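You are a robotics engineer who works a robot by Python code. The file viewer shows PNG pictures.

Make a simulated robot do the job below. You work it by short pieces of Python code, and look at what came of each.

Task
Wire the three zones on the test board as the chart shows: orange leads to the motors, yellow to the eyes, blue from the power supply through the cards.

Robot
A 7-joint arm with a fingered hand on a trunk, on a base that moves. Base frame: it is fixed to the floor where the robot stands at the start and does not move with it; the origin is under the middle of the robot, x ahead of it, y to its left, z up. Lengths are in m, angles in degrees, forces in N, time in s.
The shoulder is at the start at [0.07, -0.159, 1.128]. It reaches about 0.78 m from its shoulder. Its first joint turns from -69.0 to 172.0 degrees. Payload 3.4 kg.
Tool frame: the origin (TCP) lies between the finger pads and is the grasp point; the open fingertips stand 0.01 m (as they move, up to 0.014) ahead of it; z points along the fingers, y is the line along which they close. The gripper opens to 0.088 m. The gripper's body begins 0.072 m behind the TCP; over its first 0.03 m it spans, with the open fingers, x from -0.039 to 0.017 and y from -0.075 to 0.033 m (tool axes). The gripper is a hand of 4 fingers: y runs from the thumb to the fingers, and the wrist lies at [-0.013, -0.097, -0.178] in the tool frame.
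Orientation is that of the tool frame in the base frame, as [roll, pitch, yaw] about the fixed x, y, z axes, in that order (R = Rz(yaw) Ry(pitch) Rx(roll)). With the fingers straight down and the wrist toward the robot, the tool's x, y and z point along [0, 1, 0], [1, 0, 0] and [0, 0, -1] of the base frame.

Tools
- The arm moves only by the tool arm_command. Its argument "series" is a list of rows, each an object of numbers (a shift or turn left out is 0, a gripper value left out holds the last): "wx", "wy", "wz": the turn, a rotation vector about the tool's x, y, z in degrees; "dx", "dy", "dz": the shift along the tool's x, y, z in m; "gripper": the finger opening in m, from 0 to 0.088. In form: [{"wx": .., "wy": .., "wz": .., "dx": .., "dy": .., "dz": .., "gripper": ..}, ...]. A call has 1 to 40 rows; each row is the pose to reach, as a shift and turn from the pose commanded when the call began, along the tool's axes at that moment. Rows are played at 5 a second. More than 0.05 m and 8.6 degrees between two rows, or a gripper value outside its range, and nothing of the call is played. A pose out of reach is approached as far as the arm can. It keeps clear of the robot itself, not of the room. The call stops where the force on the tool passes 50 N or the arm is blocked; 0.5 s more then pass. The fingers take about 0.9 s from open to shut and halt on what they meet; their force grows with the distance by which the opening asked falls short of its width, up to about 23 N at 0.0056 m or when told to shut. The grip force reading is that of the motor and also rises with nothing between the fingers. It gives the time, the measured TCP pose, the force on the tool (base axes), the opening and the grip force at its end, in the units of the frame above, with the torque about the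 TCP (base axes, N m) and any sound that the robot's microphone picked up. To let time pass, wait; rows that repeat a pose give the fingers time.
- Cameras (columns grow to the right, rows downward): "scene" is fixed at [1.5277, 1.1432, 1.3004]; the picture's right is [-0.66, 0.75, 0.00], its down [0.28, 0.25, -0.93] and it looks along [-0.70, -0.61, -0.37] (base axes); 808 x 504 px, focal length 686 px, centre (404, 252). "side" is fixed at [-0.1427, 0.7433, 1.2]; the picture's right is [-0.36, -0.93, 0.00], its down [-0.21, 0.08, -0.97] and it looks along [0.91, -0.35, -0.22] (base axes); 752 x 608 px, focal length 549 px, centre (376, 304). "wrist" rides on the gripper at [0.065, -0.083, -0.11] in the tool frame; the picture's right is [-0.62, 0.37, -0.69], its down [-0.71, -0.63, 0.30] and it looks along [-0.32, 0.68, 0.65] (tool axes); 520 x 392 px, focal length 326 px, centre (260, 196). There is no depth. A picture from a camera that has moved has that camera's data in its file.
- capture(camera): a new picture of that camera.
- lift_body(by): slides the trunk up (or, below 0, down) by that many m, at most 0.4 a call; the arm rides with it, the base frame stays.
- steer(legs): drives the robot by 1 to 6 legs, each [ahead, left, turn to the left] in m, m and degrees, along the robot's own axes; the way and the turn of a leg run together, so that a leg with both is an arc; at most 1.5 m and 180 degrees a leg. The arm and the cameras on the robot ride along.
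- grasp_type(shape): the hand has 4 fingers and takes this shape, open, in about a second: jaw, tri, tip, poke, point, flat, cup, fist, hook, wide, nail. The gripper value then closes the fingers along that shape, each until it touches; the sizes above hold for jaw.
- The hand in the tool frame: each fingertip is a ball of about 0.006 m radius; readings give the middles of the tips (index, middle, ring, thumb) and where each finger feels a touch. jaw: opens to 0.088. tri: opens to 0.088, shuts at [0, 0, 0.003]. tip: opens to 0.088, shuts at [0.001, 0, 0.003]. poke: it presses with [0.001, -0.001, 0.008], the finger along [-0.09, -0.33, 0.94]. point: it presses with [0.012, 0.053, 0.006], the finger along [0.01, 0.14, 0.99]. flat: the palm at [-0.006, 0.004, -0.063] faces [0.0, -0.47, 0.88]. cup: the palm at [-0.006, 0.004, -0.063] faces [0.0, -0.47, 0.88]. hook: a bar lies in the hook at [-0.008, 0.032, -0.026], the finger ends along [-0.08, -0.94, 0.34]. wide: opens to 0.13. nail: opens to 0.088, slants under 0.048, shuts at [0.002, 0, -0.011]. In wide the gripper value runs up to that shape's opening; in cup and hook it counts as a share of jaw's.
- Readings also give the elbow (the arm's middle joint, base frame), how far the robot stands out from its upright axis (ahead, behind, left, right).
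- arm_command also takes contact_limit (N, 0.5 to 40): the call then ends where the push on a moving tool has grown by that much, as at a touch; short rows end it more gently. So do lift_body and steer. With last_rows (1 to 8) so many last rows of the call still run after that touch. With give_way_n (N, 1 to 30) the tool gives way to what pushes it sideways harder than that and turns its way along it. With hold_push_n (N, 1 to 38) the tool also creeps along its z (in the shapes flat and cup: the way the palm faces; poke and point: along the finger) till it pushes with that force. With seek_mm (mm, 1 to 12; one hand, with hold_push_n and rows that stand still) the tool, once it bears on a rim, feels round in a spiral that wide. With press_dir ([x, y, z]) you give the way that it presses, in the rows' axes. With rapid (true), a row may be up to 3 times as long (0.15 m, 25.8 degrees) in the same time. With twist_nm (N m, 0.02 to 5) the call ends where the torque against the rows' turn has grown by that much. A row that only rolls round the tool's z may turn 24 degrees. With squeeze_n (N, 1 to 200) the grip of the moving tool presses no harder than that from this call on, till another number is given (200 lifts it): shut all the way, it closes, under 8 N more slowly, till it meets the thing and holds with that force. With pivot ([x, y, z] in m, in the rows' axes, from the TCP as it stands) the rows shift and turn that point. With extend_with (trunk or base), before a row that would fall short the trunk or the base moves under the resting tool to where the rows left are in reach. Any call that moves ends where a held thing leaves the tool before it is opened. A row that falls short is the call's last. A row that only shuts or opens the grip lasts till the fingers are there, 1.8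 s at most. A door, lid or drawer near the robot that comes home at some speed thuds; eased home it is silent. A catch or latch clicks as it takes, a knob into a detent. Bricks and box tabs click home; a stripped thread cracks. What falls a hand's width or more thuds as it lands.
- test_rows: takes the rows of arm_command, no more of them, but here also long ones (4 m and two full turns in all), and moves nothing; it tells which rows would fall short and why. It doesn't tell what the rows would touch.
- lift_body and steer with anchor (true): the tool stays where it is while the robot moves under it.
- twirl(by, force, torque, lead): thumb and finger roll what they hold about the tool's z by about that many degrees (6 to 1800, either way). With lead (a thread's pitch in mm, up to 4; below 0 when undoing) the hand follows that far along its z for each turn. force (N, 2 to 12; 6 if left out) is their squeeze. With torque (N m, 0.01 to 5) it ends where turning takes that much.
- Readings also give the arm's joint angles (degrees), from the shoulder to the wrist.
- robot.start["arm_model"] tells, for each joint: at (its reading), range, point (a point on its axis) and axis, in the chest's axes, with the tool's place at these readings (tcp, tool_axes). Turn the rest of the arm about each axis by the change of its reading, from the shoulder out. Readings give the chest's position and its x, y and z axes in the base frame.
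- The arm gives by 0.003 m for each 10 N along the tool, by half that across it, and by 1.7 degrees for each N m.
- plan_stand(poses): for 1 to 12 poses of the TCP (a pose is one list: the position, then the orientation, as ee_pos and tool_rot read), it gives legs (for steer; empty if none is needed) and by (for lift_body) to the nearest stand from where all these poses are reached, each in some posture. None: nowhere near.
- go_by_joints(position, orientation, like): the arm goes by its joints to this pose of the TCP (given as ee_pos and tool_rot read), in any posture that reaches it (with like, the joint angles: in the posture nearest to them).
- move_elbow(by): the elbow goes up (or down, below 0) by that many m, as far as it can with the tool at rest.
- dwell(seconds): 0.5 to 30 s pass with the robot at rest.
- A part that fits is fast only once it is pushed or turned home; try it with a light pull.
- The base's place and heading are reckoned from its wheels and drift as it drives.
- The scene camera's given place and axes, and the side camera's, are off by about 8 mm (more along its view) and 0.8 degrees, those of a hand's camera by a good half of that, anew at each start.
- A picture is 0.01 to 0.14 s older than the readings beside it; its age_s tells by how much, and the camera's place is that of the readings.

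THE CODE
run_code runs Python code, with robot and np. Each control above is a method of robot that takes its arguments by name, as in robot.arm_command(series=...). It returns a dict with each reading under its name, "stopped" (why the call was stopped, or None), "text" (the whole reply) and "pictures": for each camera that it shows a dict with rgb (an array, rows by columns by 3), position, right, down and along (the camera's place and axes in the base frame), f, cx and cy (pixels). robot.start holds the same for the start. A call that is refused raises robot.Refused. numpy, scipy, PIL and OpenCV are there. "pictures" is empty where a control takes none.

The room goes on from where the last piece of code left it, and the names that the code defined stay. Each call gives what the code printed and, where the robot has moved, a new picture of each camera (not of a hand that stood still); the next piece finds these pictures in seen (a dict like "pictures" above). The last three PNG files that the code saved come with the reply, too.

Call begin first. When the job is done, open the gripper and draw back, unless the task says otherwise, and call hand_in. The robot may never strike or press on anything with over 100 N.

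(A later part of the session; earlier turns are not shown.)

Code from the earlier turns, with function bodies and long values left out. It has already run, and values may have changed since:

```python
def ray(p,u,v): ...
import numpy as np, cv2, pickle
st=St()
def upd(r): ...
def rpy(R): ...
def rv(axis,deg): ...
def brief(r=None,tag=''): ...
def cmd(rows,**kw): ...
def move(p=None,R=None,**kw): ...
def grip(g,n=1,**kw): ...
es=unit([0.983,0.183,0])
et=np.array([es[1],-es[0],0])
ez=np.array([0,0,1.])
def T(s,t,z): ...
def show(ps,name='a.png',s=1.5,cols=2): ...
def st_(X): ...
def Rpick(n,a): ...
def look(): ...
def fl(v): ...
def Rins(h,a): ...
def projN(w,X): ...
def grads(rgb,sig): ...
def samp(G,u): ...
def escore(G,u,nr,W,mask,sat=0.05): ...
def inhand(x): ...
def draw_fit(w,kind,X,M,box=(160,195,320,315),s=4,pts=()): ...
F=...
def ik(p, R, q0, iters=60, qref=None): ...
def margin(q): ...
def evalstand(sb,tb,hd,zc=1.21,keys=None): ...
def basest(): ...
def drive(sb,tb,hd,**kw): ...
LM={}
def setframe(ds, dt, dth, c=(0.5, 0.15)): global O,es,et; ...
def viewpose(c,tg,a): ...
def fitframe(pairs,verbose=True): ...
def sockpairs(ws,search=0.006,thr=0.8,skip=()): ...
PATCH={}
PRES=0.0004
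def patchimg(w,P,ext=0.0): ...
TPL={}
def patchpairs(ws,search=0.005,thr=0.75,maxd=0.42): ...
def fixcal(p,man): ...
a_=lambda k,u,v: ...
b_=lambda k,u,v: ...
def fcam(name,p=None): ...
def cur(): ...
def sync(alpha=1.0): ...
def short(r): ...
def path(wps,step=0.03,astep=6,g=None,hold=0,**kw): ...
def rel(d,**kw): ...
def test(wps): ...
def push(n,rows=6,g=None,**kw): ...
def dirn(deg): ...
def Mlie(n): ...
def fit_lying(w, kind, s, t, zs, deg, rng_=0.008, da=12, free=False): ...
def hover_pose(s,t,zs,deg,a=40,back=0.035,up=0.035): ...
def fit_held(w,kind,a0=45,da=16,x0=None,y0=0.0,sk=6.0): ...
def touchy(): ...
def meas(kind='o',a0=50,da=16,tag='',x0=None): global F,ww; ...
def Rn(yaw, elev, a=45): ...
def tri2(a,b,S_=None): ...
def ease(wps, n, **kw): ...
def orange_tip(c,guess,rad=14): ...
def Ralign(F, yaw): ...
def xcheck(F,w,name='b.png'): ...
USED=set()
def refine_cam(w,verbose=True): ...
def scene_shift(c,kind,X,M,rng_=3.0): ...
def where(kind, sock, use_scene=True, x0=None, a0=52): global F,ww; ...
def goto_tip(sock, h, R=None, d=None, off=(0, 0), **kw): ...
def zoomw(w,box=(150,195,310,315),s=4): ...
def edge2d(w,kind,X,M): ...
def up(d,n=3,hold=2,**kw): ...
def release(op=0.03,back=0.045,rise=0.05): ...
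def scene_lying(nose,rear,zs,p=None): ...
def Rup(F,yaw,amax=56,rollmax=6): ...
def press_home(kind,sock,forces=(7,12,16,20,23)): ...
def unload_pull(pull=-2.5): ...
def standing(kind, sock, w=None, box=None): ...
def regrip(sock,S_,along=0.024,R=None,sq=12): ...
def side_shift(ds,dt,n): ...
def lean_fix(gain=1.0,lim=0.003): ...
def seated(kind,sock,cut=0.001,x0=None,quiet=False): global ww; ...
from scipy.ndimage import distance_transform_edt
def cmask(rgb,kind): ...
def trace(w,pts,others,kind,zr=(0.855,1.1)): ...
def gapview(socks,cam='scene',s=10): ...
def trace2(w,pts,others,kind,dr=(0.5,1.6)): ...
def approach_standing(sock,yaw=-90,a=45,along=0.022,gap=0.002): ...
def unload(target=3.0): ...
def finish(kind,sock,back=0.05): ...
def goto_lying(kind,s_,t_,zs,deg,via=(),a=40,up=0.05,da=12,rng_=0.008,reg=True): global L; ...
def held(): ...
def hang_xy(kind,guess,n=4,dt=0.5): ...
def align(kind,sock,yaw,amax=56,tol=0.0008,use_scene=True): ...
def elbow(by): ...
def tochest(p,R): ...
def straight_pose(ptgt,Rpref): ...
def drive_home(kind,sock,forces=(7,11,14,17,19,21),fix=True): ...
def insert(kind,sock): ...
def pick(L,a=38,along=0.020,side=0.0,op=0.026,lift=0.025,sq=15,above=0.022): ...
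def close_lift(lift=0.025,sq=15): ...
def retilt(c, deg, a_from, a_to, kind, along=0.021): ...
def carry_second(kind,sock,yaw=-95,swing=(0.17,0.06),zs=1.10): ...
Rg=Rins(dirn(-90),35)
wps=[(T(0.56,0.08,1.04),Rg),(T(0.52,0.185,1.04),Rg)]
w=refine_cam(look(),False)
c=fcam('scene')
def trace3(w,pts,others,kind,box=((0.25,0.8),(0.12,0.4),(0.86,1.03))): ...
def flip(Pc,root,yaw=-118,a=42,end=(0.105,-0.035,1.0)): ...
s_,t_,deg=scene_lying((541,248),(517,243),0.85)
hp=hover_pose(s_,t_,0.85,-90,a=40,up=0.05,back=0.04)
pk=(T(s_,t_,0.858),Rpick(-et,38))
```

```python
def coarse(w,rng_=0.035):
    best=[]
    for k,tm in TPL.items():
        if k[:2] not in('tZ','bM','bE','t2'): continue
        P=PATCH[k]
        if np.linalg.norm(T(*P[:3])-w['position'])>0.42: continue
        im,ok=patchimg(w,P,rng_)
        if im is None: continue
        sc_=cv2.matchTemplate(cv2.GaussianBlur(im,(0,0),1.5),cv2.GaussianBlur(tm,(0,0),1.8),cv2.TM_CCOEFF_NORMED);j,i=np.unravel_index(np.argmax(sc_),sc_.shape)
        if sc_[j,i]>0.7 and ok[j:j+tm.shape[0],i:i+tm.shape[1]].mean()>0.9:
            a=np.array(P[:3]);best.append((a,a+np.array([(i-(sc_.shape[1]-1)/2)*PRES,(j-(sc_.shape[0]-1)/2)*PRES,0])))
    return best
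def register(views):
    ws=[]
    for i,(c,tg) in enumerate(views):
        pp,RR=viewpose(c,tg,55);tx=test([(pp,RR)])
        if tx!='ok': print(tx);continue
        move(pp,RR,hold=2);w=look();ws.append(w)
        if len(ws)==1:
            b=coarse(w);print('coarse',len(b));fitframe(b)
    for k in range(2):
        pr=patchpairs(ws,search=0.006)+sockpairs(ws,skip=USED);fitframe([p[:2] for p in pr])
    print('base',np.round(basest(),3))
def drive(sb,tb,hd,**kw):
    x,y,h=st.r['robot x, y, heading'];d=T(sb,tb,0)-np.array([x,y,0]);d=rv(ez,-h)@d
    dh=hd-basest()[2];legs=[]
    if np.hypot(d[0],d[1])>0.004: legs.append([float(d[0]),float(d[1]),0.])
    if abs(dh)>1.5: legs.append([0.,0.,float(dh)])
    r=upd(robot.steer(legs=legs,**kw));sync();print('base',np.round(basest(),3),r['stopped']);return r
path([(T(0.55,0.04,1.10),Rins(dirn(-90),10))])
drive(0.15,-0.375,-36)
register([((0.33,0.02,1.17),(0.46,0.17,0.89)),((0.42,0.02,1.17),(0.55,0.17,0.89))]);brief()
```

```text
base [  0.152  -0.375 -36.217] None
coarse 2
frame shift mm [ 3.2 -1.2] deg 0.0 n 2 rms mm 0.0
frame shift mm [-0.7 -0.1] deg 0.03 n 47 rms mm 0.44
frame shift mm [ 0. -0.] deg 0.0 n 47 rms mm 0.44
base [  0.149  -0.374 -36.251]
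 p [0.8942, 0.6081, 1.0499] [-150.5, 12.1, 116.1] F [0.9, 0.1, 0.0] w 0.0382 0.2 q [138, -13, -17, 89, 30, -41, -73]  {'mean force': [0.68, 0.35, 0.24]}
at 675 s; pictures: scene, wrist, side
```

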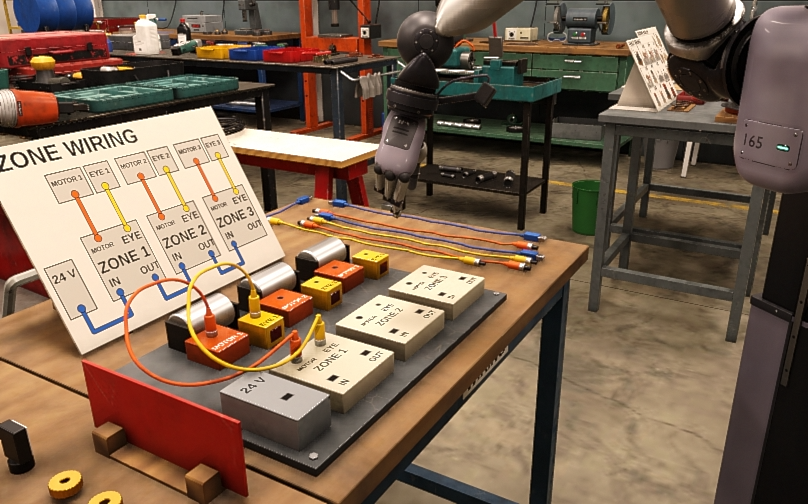

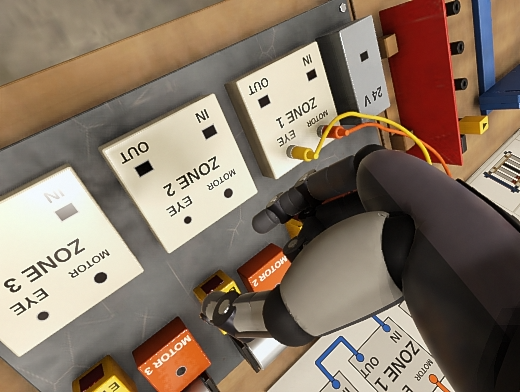

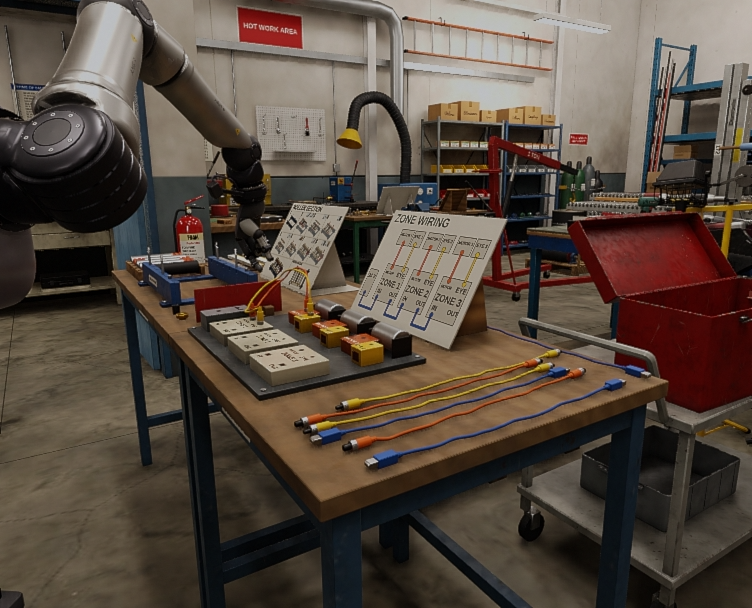

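```python
grip(0.026)
L=goto_lying('o',0.058,0.083,0.85,-90,via=[(T(0.2,0.08,1.03),Rn(-90,-25))],reg=False)
if L:
    ims=[L['im']];brief()
    ok=L['score']>65 and pick(L,a=39,along=0.021,sq=24);print(ok)
    if ok: ims.append(meas('o',42)[:400,:480])
    show(ims,s=1)
```

```text
lying [ 63.1  83.1 -91.8   1.3   0.   -0. ] score 85
 p [0.5077, 0.4918, 0.9082] [179.9, -49.8, 103.8] F [-0.9, -0.3, 0.1] w 0.0257 0.0 q [108, 71, -16, 54, 23, -97, -99]  {'mean force': [0.15, -0.22, -0.11]}
down [-0.0003  0.0014] [-0.06, -0.19, 1.01] [True, False, False, True]
lifted 0.0 10.8 [[0.0081, 0.0021, 0.004], None, None, [-0.003, -0.0073, 0.0031]]
True
 [ 1.8  2.4  0.  19.8  0.  -2.1] 63 tip [0.0587 0.0646 0.8654] n s,t,z [-0.07  -0.792 -0.606]
at 691 s; pictures: scene, wrist, side, a.png
```

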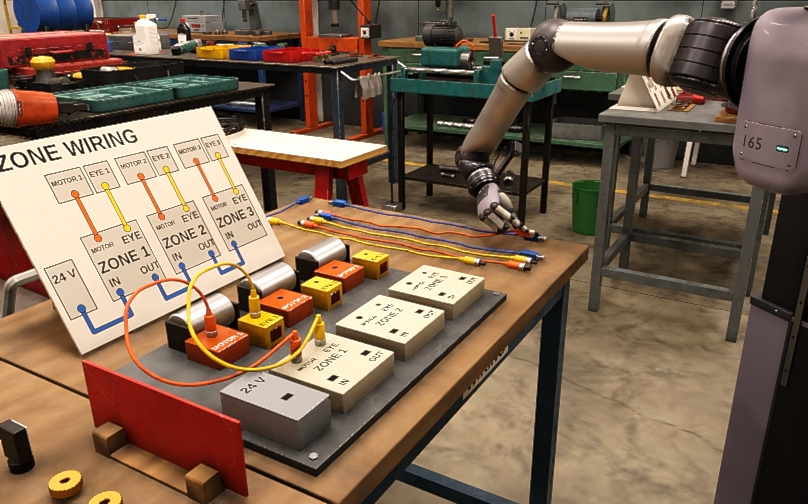

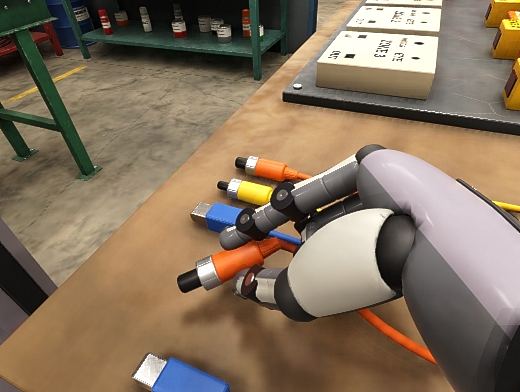

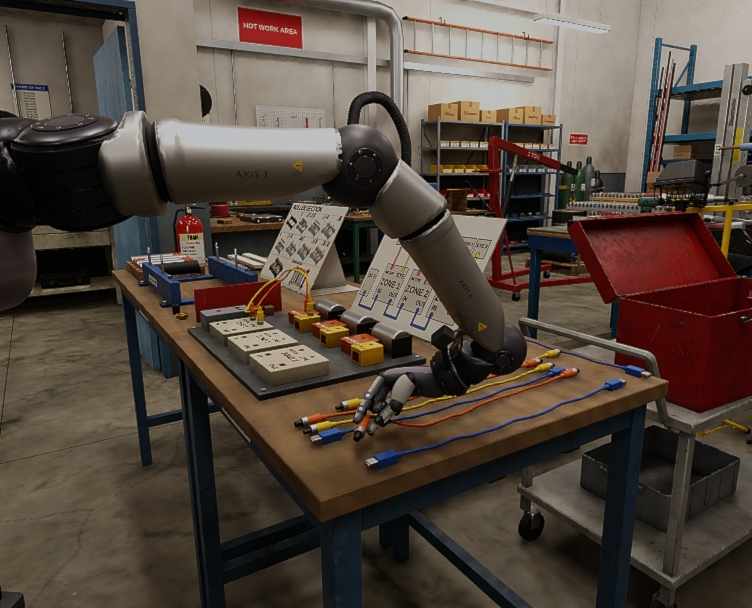

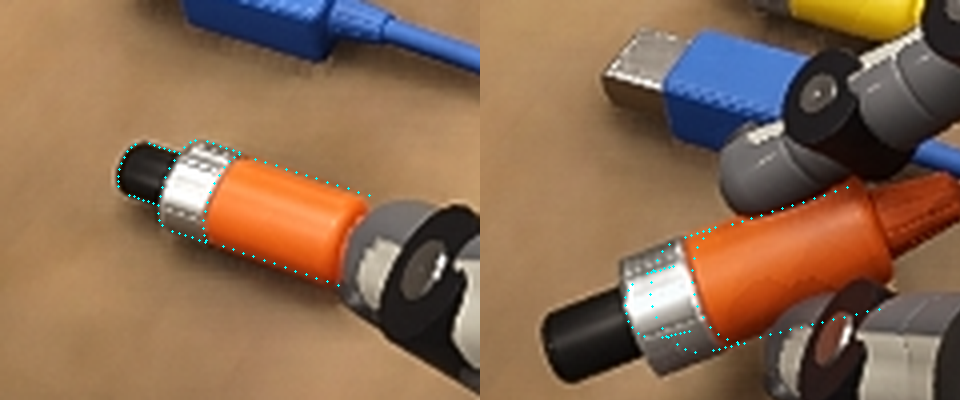

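```python
print(st.r['fingertips'])
r=cmd([{'gripper':0.0}]*3,squeeze_n=8);print(r['fingertips'],r.get('touch'))
r=rel([0,0,-0.02],step=0.002,contact_limit=2.5);brief()
r=cmd([{'gripper':0.012},{'gripper':0.02},{'gripper':0.028},{'gripper':0.028}]);sync()
rel([0,0,0.03],step=0.01)
L=goto_lying('o',0.062,0.083,0.85,-95,reg=False,da=30,rng_=0.014);show([L['im']],s=1)
```

```text
[[0.01, 0.0041, 0.0035], [-0.0064, -0.0016, -0.0493], [-0.022, -0.0026, -0.0545], [-0.0063, -0.0094, 0.0026]]
[[0.0012, 0.0072, 0.0036], [-0.0067, -0.0037, -0.0474], [-0.0213, -0.0041, -0.0527], [-0.0024, -0.014, 0.004]] [[0.0008, 0.003, 0.0046], None, None, [-0.0036, -0.0097, 0.003]]
 p [0.5048, 0.5276, 0.864] [-179.6, -50.8, 105.2] F [-0.5, 0.4, 0.0] w 0.0 3.6 q [97, 71, -6, 59, 21, -90, -102]  {'touch': [[0.0002, 0.004, 0.0045], None, None, [-0.0015, -0.0093, 0.0038]]}
lying [  61.9   85.3 -104.7    1.    -0.    -0. ] score 85
at 704 s; pictures: scene, wrist, side, a.png
```

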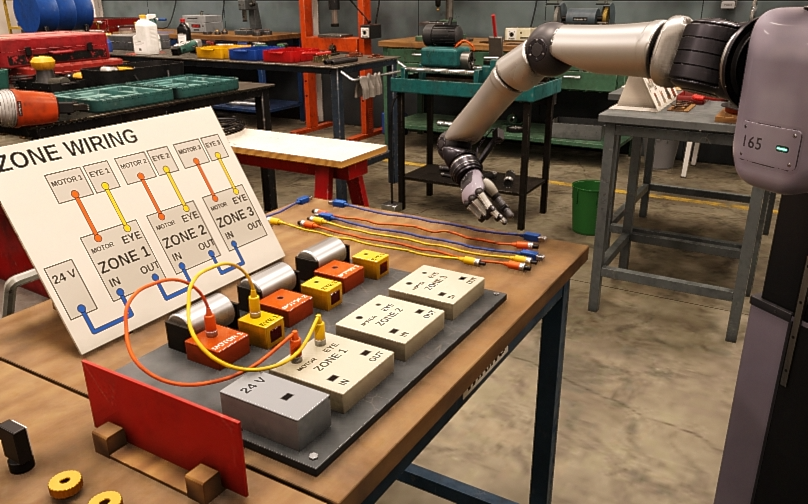

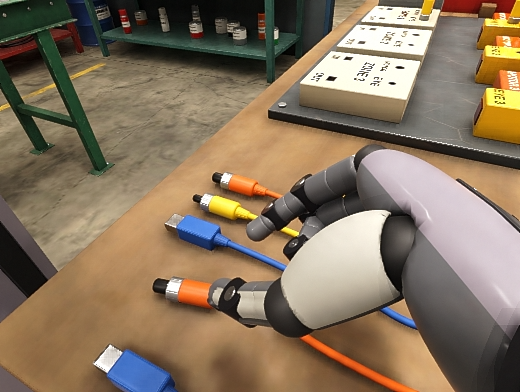

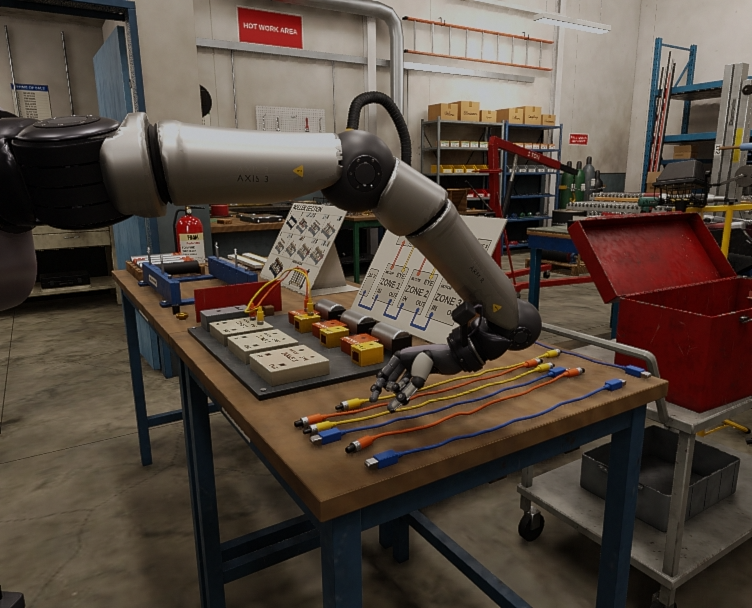

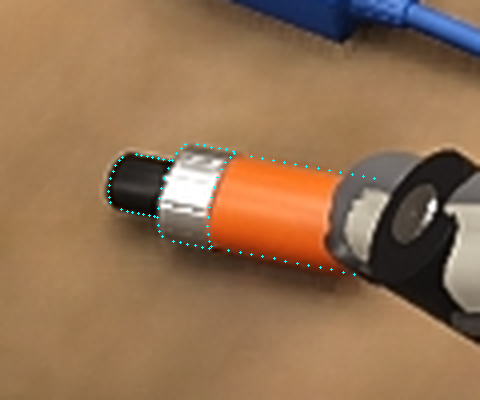

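```python
ok=pick(L,a=43,along=0.021,sq=15);print(ok);brief();print(st.r['fingertips'])
if ok: show([meas('o',45)],s=1)
```

```text
down [0.0012 0.0015] [-0.34, -0.38, 2.42] [True, False, False, True]
lifted 0.0042 6.8 [[0.0014, 0.0055, 0.0048], None, None, [0.0014, -0.0083, 0.003]]
True
 p [0.5049, 0.5262, 0.884] [179.5, -47.0, 118.8] F [0.0, -0.7, -0.6] w 0.0042 6.8 q [111, 68, -15, 64, 11, -89, -107]  {'mean force': [-0.09, -0.38, -0.33], 'touch': [[0.0014, 0.0055, 0.0048], None, None, [0.0014, -0.0083, 0.003]]}
[[-0.0001, 0.0085, 0.0041], [-0.007, -0.0015, -0.0488], [-0.0211, -0.0036, -0.0545], [0.0009, -0.0119, 0.0039]]
 [45.9  2.9 -0.4 21.2 -1.2 -1. ] 96 tip [0.052  0.0613 0.8828] n s,t,z [-0.301 -0.952  0.05 ]
at 715 s; pictures: scene, wrist, side, a.png
```

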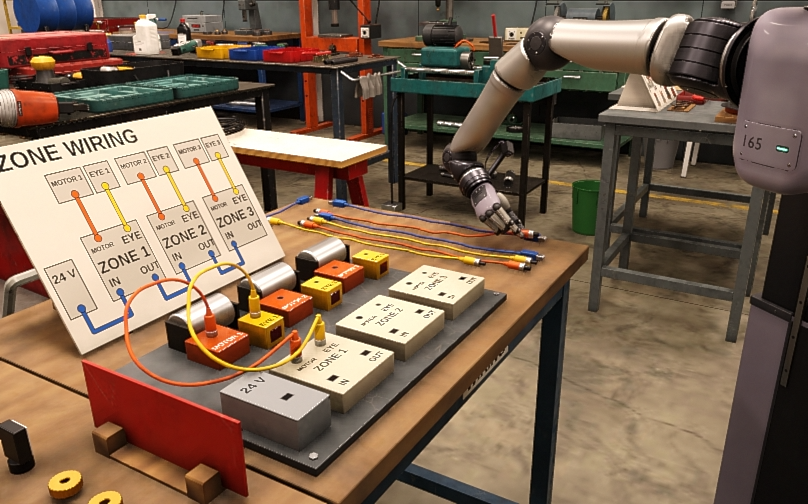

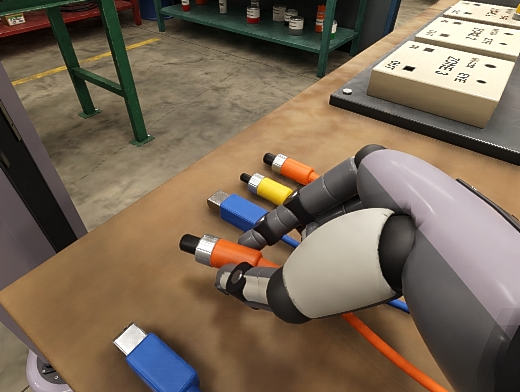

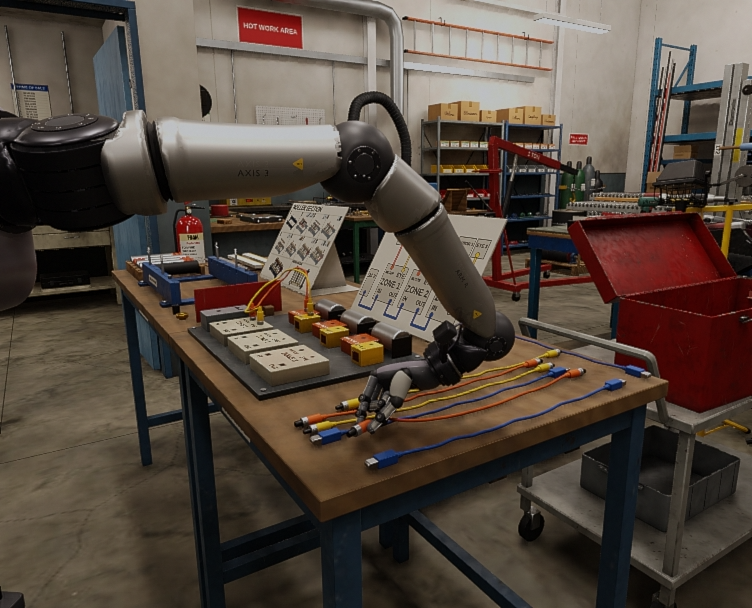

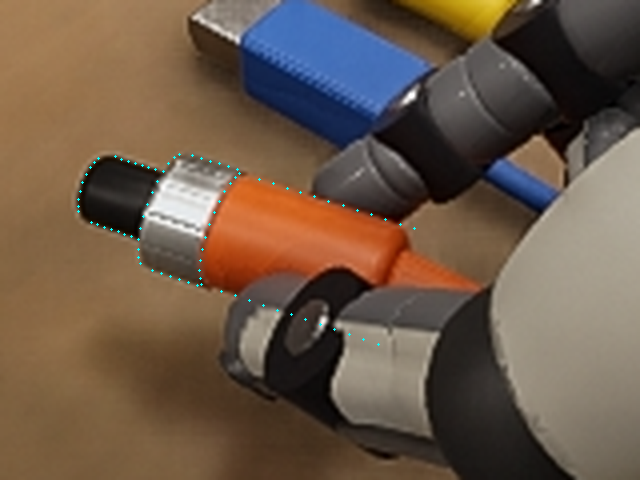

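```python
import inspect
c=fcam('scene');d=fcam('side');w=look()
print(st_(cur()[0]),held(),st.r['joint angles'])
show([c['rgb']],'a.png',s=1.8);show([d['rgb']],'b.png',s=1.6);show([w],'c.png',s=1.6)
```

```text
[0.0621 0.0914 0.8845] True [110.8, 68.1, -15.2, 63.7, 11.2, -89.2, -107.3]
at 715 s; pictures: a.png, b.png, c.png
```

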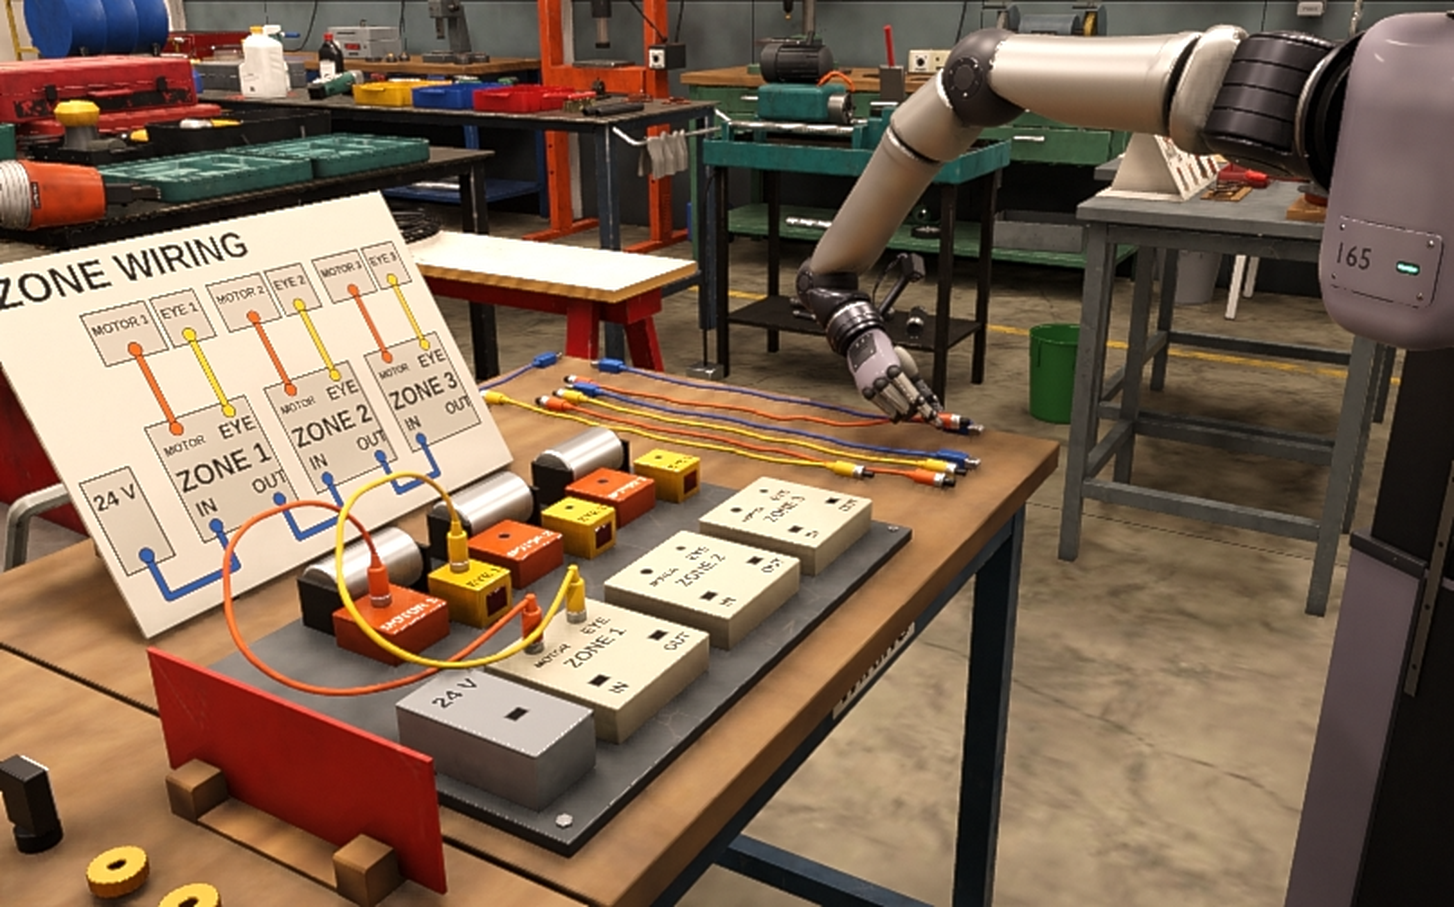

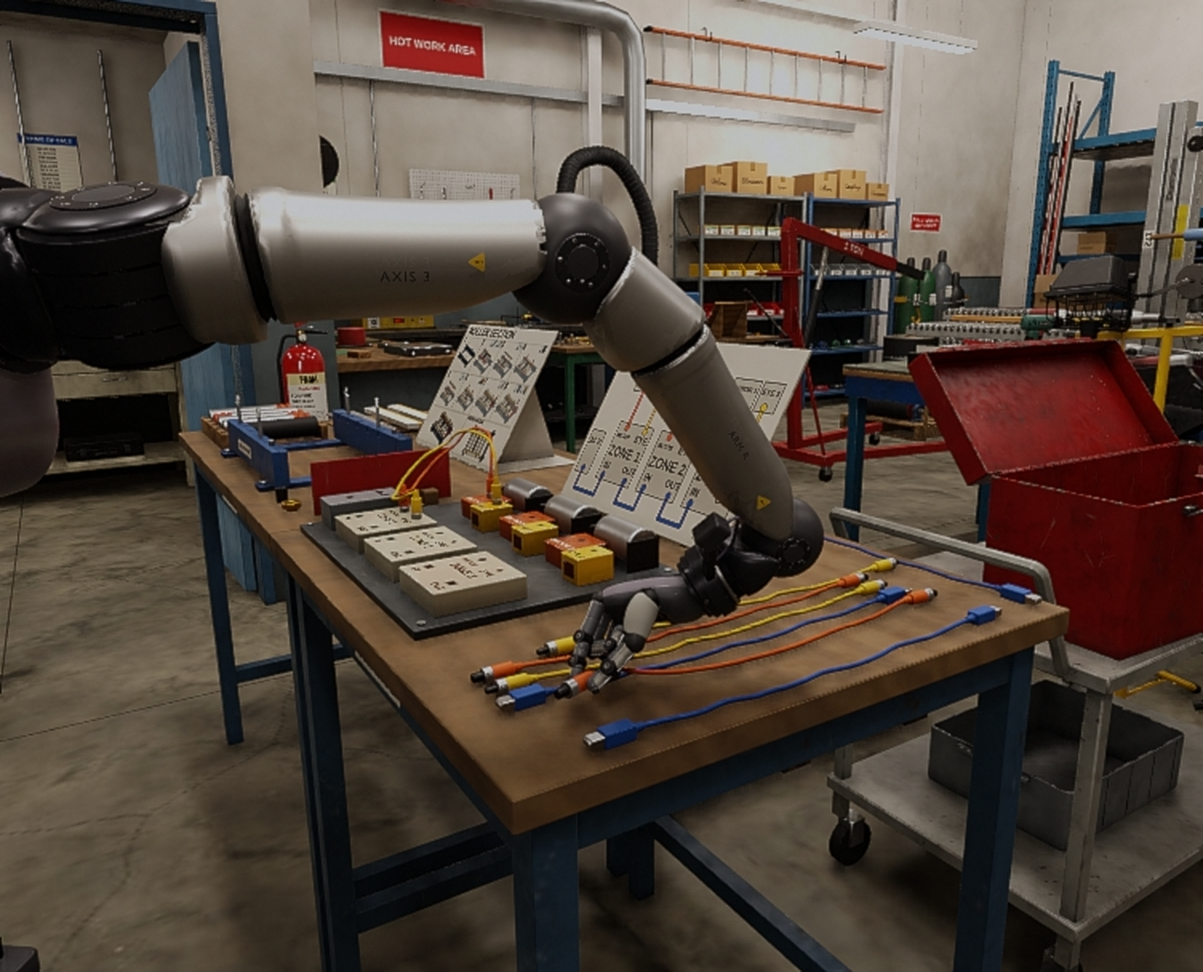

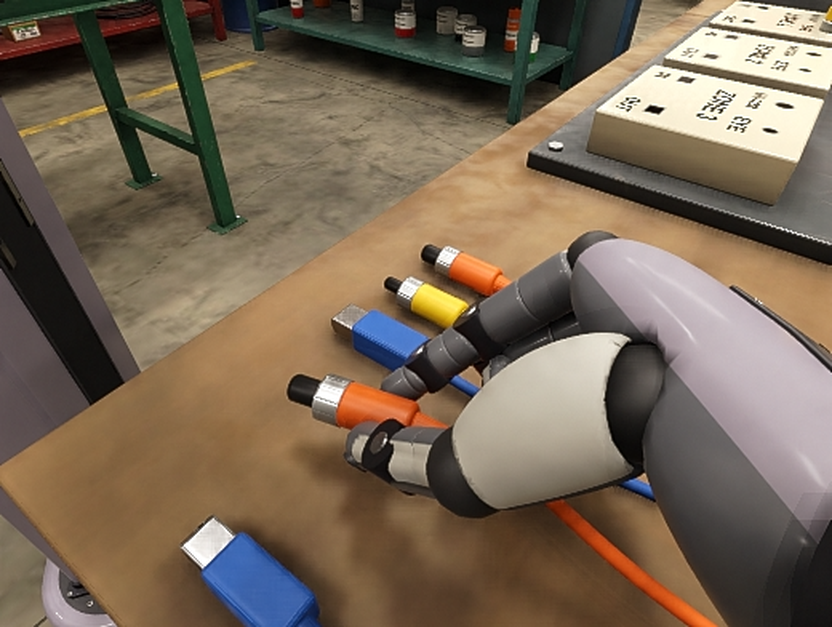

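```python
Rh=Rn(-25,48,42)
wps=[(T(0.065,0.12,1.0),Rn(-90,5)),(T(0.082,0.14,1.18),Rn(-55,25)),(T(0.092,0.17,1.32),Rh)]
tx=test(wps+[(T(0.095,0.17,1.385),Rh)]);print(tx)
if tx=='ok':
    r=ease(wps,28,hold=2);brief();print(held())
    a=fcam('side')['rgb'];b=fcam('scene')['rgb']
    r=ease([(T(0.095,0.17,1.385),Rh)],8,hold=8);print(held())
    show([a[100:560,250:700],fcam('side')['rgb'][100:560,250:700]],s=1.5)
```

```text
ok
 p [0.5537, 0.4573, 1.319] [-0.3, -84.1, -140.7] F [0.7, 0.6, -1.3] w 0.0041 7.0 q [170, 31, -85, 95, 88, -114, -34]  {'mean force': [-0.06, -0.04, -0.12], 'touch': [[0.001, 0.0053, 0.0046], None, None, [0.0007, -0.0078, 0.0026]]}
True
True
at 725 s; pictures: scene, wrist, side, a.png
```

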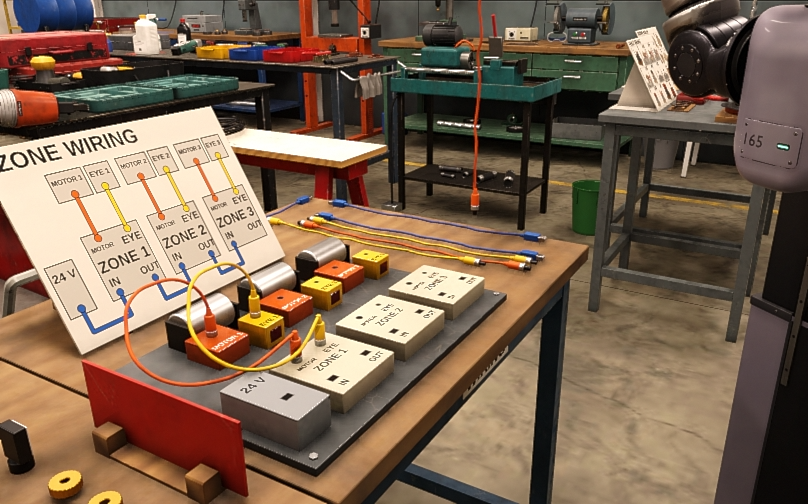

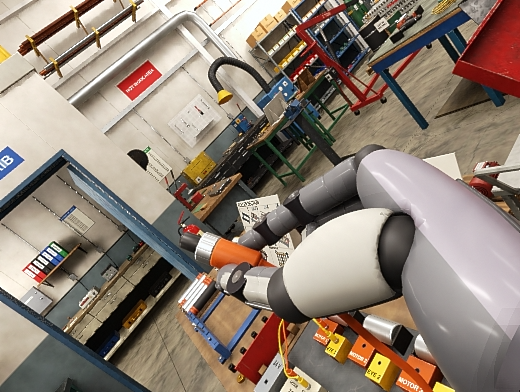

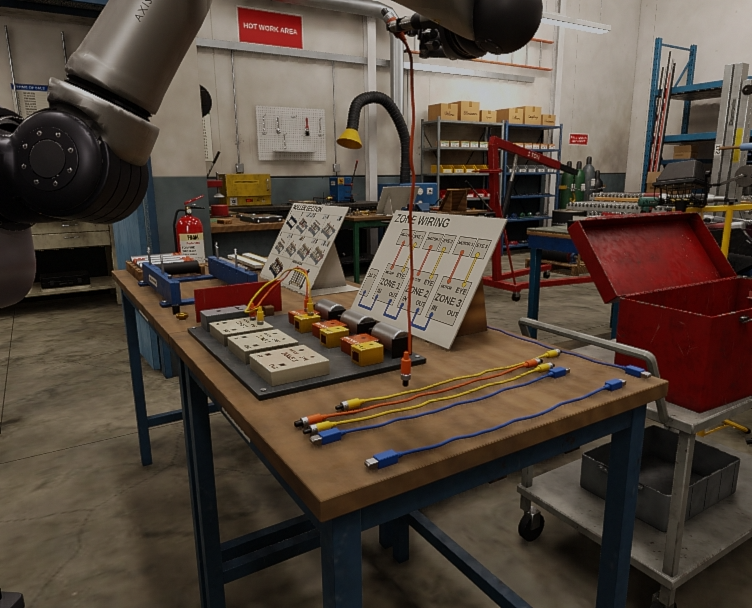

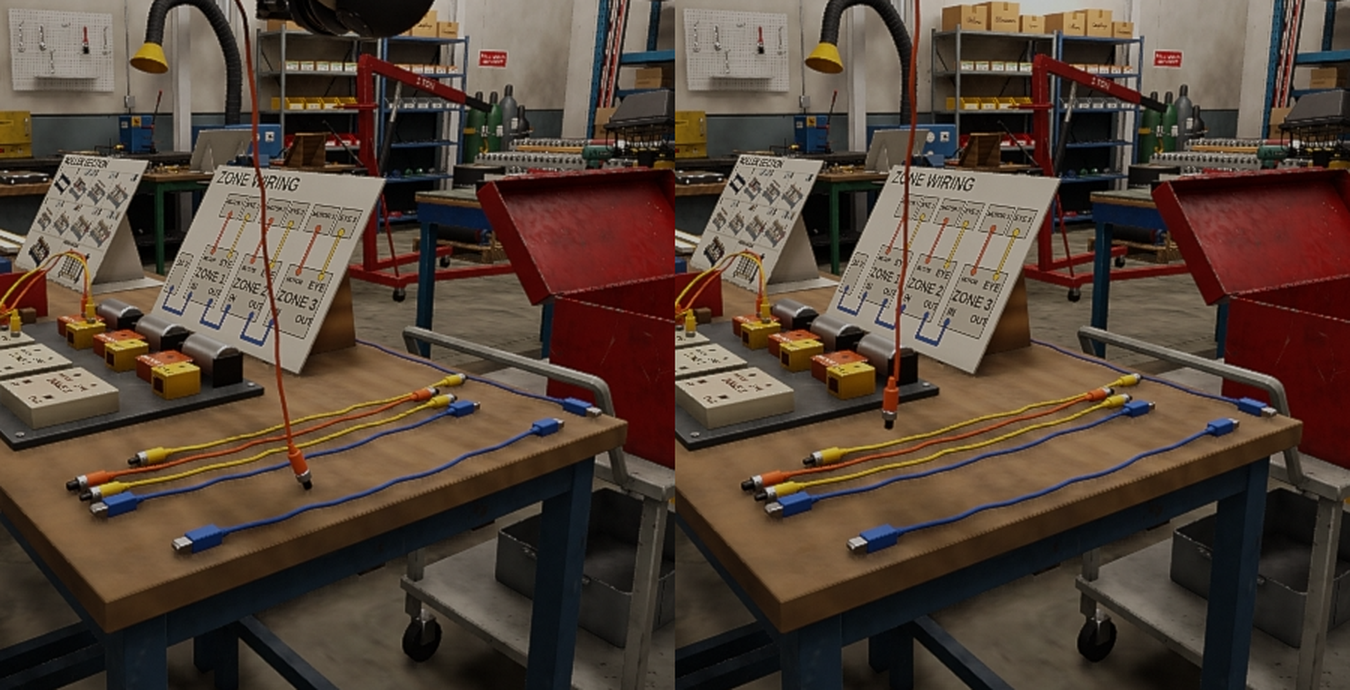

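```python
b,e=tri2((475.5,214),(406,386));p=st_(cur()[0]);print(b,e,b-p)
meas('o',x0=F['x'],a0=F['x'][0])
off=b-p
tgt=np.array([0.232,0.05]);ps=tgt-off[:2];zt=0.85-off[2];print(ps,zt)
a=F['x'][0];Ri=Rup(F,-80)
w1=[(T(ps[0],ps[1],1.385),Rh),(T(ps[0],ps[1],zt+0.002),Rh)]
w2=[(T(ps[0]+0.005,ps[1]+0.06,zt-0.035),Rn(-28,42,a)),(T(0.33,0.18,1.235),Rn(-35,25,a)),(T(0.42,0.22,1.16),Rn(-46,-2,a)),(T(0.48,0.25,1.09),Rn(-60,-35,a)),(T(0.51,0.265,1.04),Rn(-70,-60,a))]
w3=[(T(0.522,0.275,0.99),Rn(-80,-85,a)),(T(*LM['M2'])+0.03*ez-Ri@F['tip'],Ri),(T(*LM['M2'])-0.01*ez-Ri@F['tip'],Ri)]
print(test(w1),test(w1+w2),test(w1+w2+w3))
```

```text
[0.0852 0.1746 0.9109] [0.0005, 0.0005] [-0.0101  0.0045 -0.4743]
 [46.1  0.3  0.2 21.2 -0.7 -1.2] 87 tip [0.1176 0.1598 1.4111] n s,t,z [ 0.558 -0.262  0.787]
[0.2421 0.0455] 1.3243452845328068
ok ok ok
at 729 s; pictures: scene, wrist, side
```

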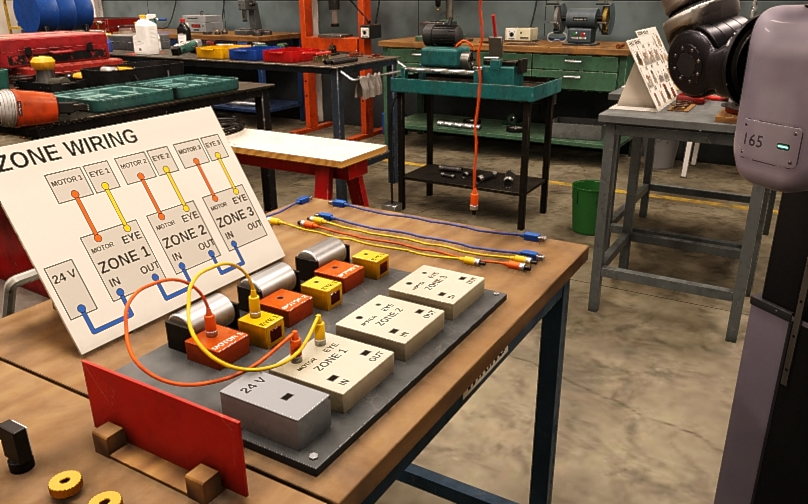

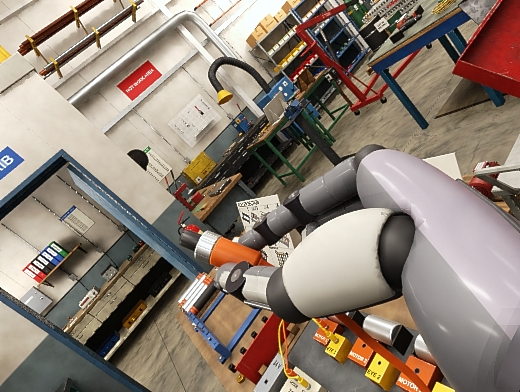

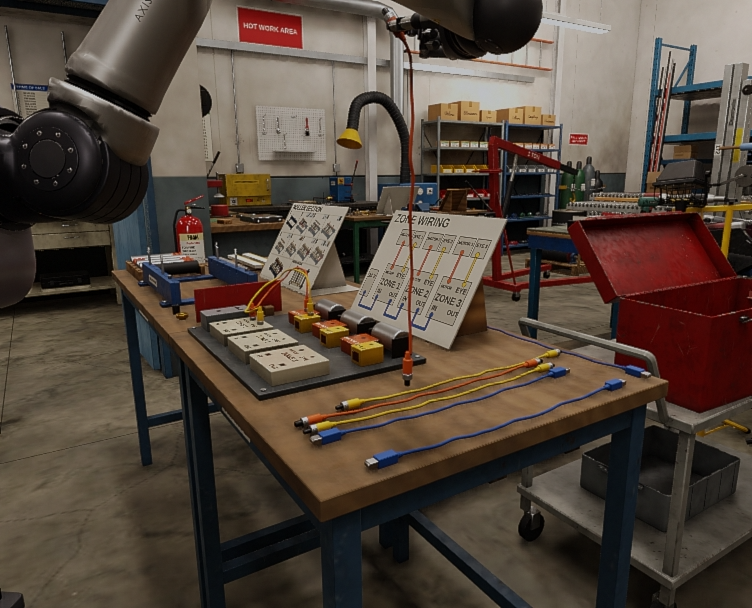

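```python
r=ease([w1[0]],18,hold=2);r=ease([(T(ps[0],ps[1],zt+0.012),Rh)],8,hold=10);brief();print(held())
def duo(name='a.png',s=2.2):
    a=fcam('scene')['rgb'][130:400,280:620];b=fcam('side')['rgb'][230:500,170:510];show([a,b],name,s=s)
duo()
```

```text
p [0.6694, 0.6142, 1.3353] [-1.3, -83.9, -139.9] F [-0.3, 0.7, -0.8] w 0.0041 6.4 q [165, -6, -76, 137, 98, -111, -41]  {'mean force': [0.12, 0.1, -0.51], 'touch': [[0.0006, 0.0055, 0.0034], None, None, [0.0011, -0.0077, 0.0032]]}
True
at 740 s; pictures: scene, wrist, side, a.png
```

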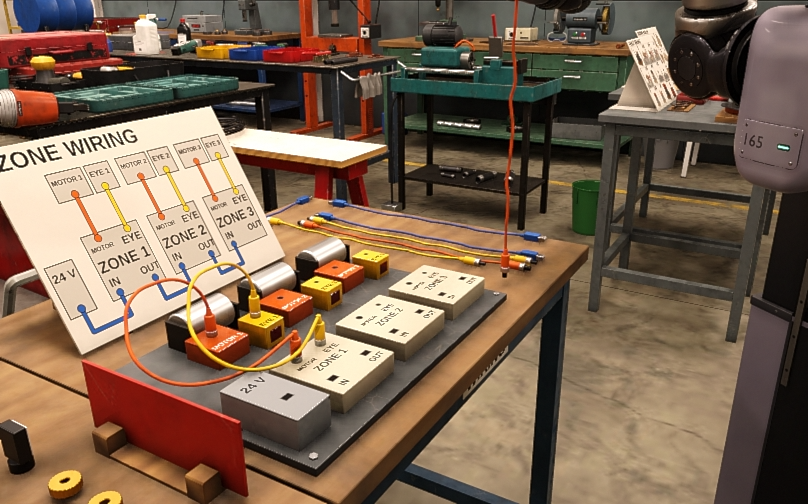

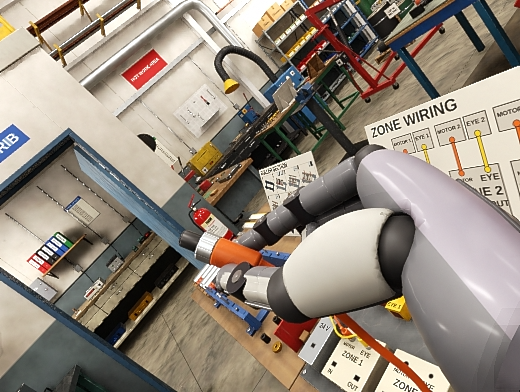

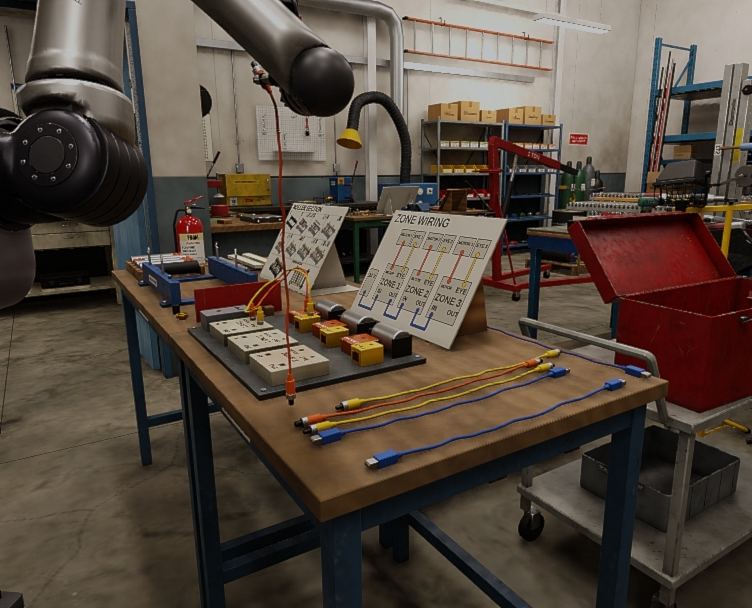

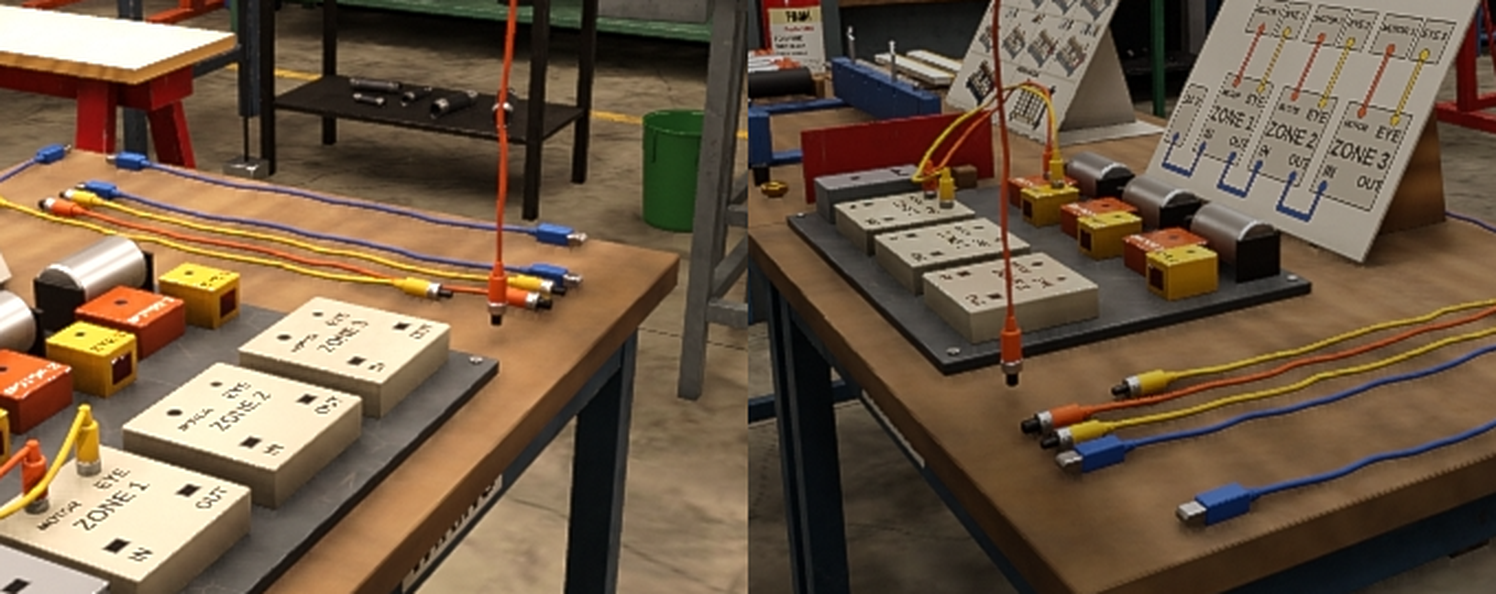

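```python
print(tri2((505.5,278),(291.5,405.5)))
r=ease([(T(ps[0]+0.003,ps[1]+0.012,zt-0.002),Rh)],5,hold=1)
r=ease([(T(ps[0]+0.003,ps[1]+0.06,zt-0.018),Rh),(T(ps[0]+0.003,ps[1]+0.10,zt-0.06),Rn(-28,42,a))],14,hold=3);brief();print(held())
duo()
```

```text
(array([0.2251, 0.0525, 0.858 ]), [0.0007, 0.0007])
 p [0.6959, 0.5184, 1.2621] [-176.5, -85.9, 38.0] F [1.0, 0.2, -0.4] w 0.004 6.9 q [154, 14, -68, 115, 97, -104, -50]  {'mean force': [-0.07, -0.13, -0.2], 'touch': [[0.0012, 0.0059, 0.0039], None, None, [0.0009, -0.0086, 0.0029]]}
True
at 746 s; pictures: scene, wrist, side, a.png
```

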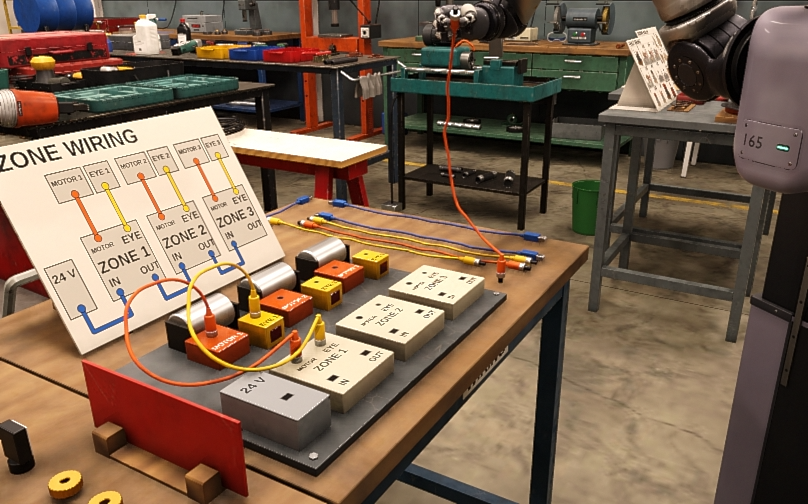

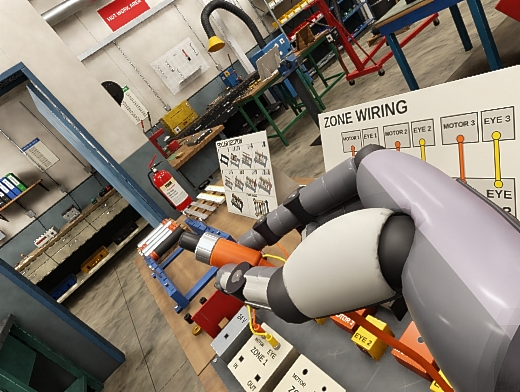

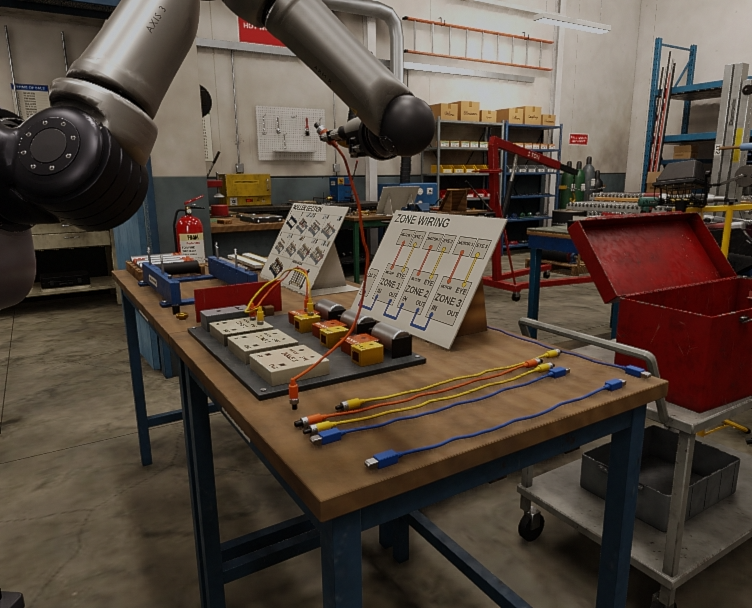

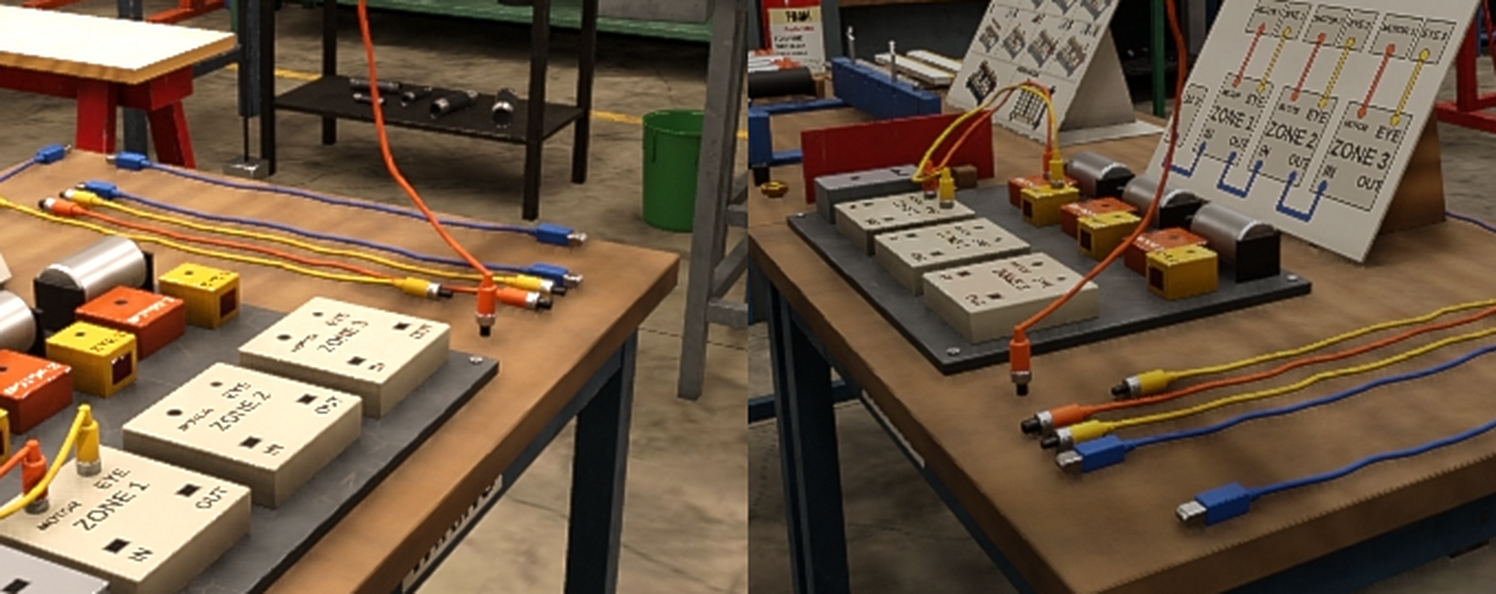

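```python
Rq=Rn(-28,42,a);wp=[(T(0.243,0.225,1.262),Rq)];tx=test(wp);print(tx)
if tx=='ok':
    r=ease(wp,12,hold=3);print(held());duo()
```

```text
ok
True
at 750 s; pictures: scene, wrist, side, a.png
```

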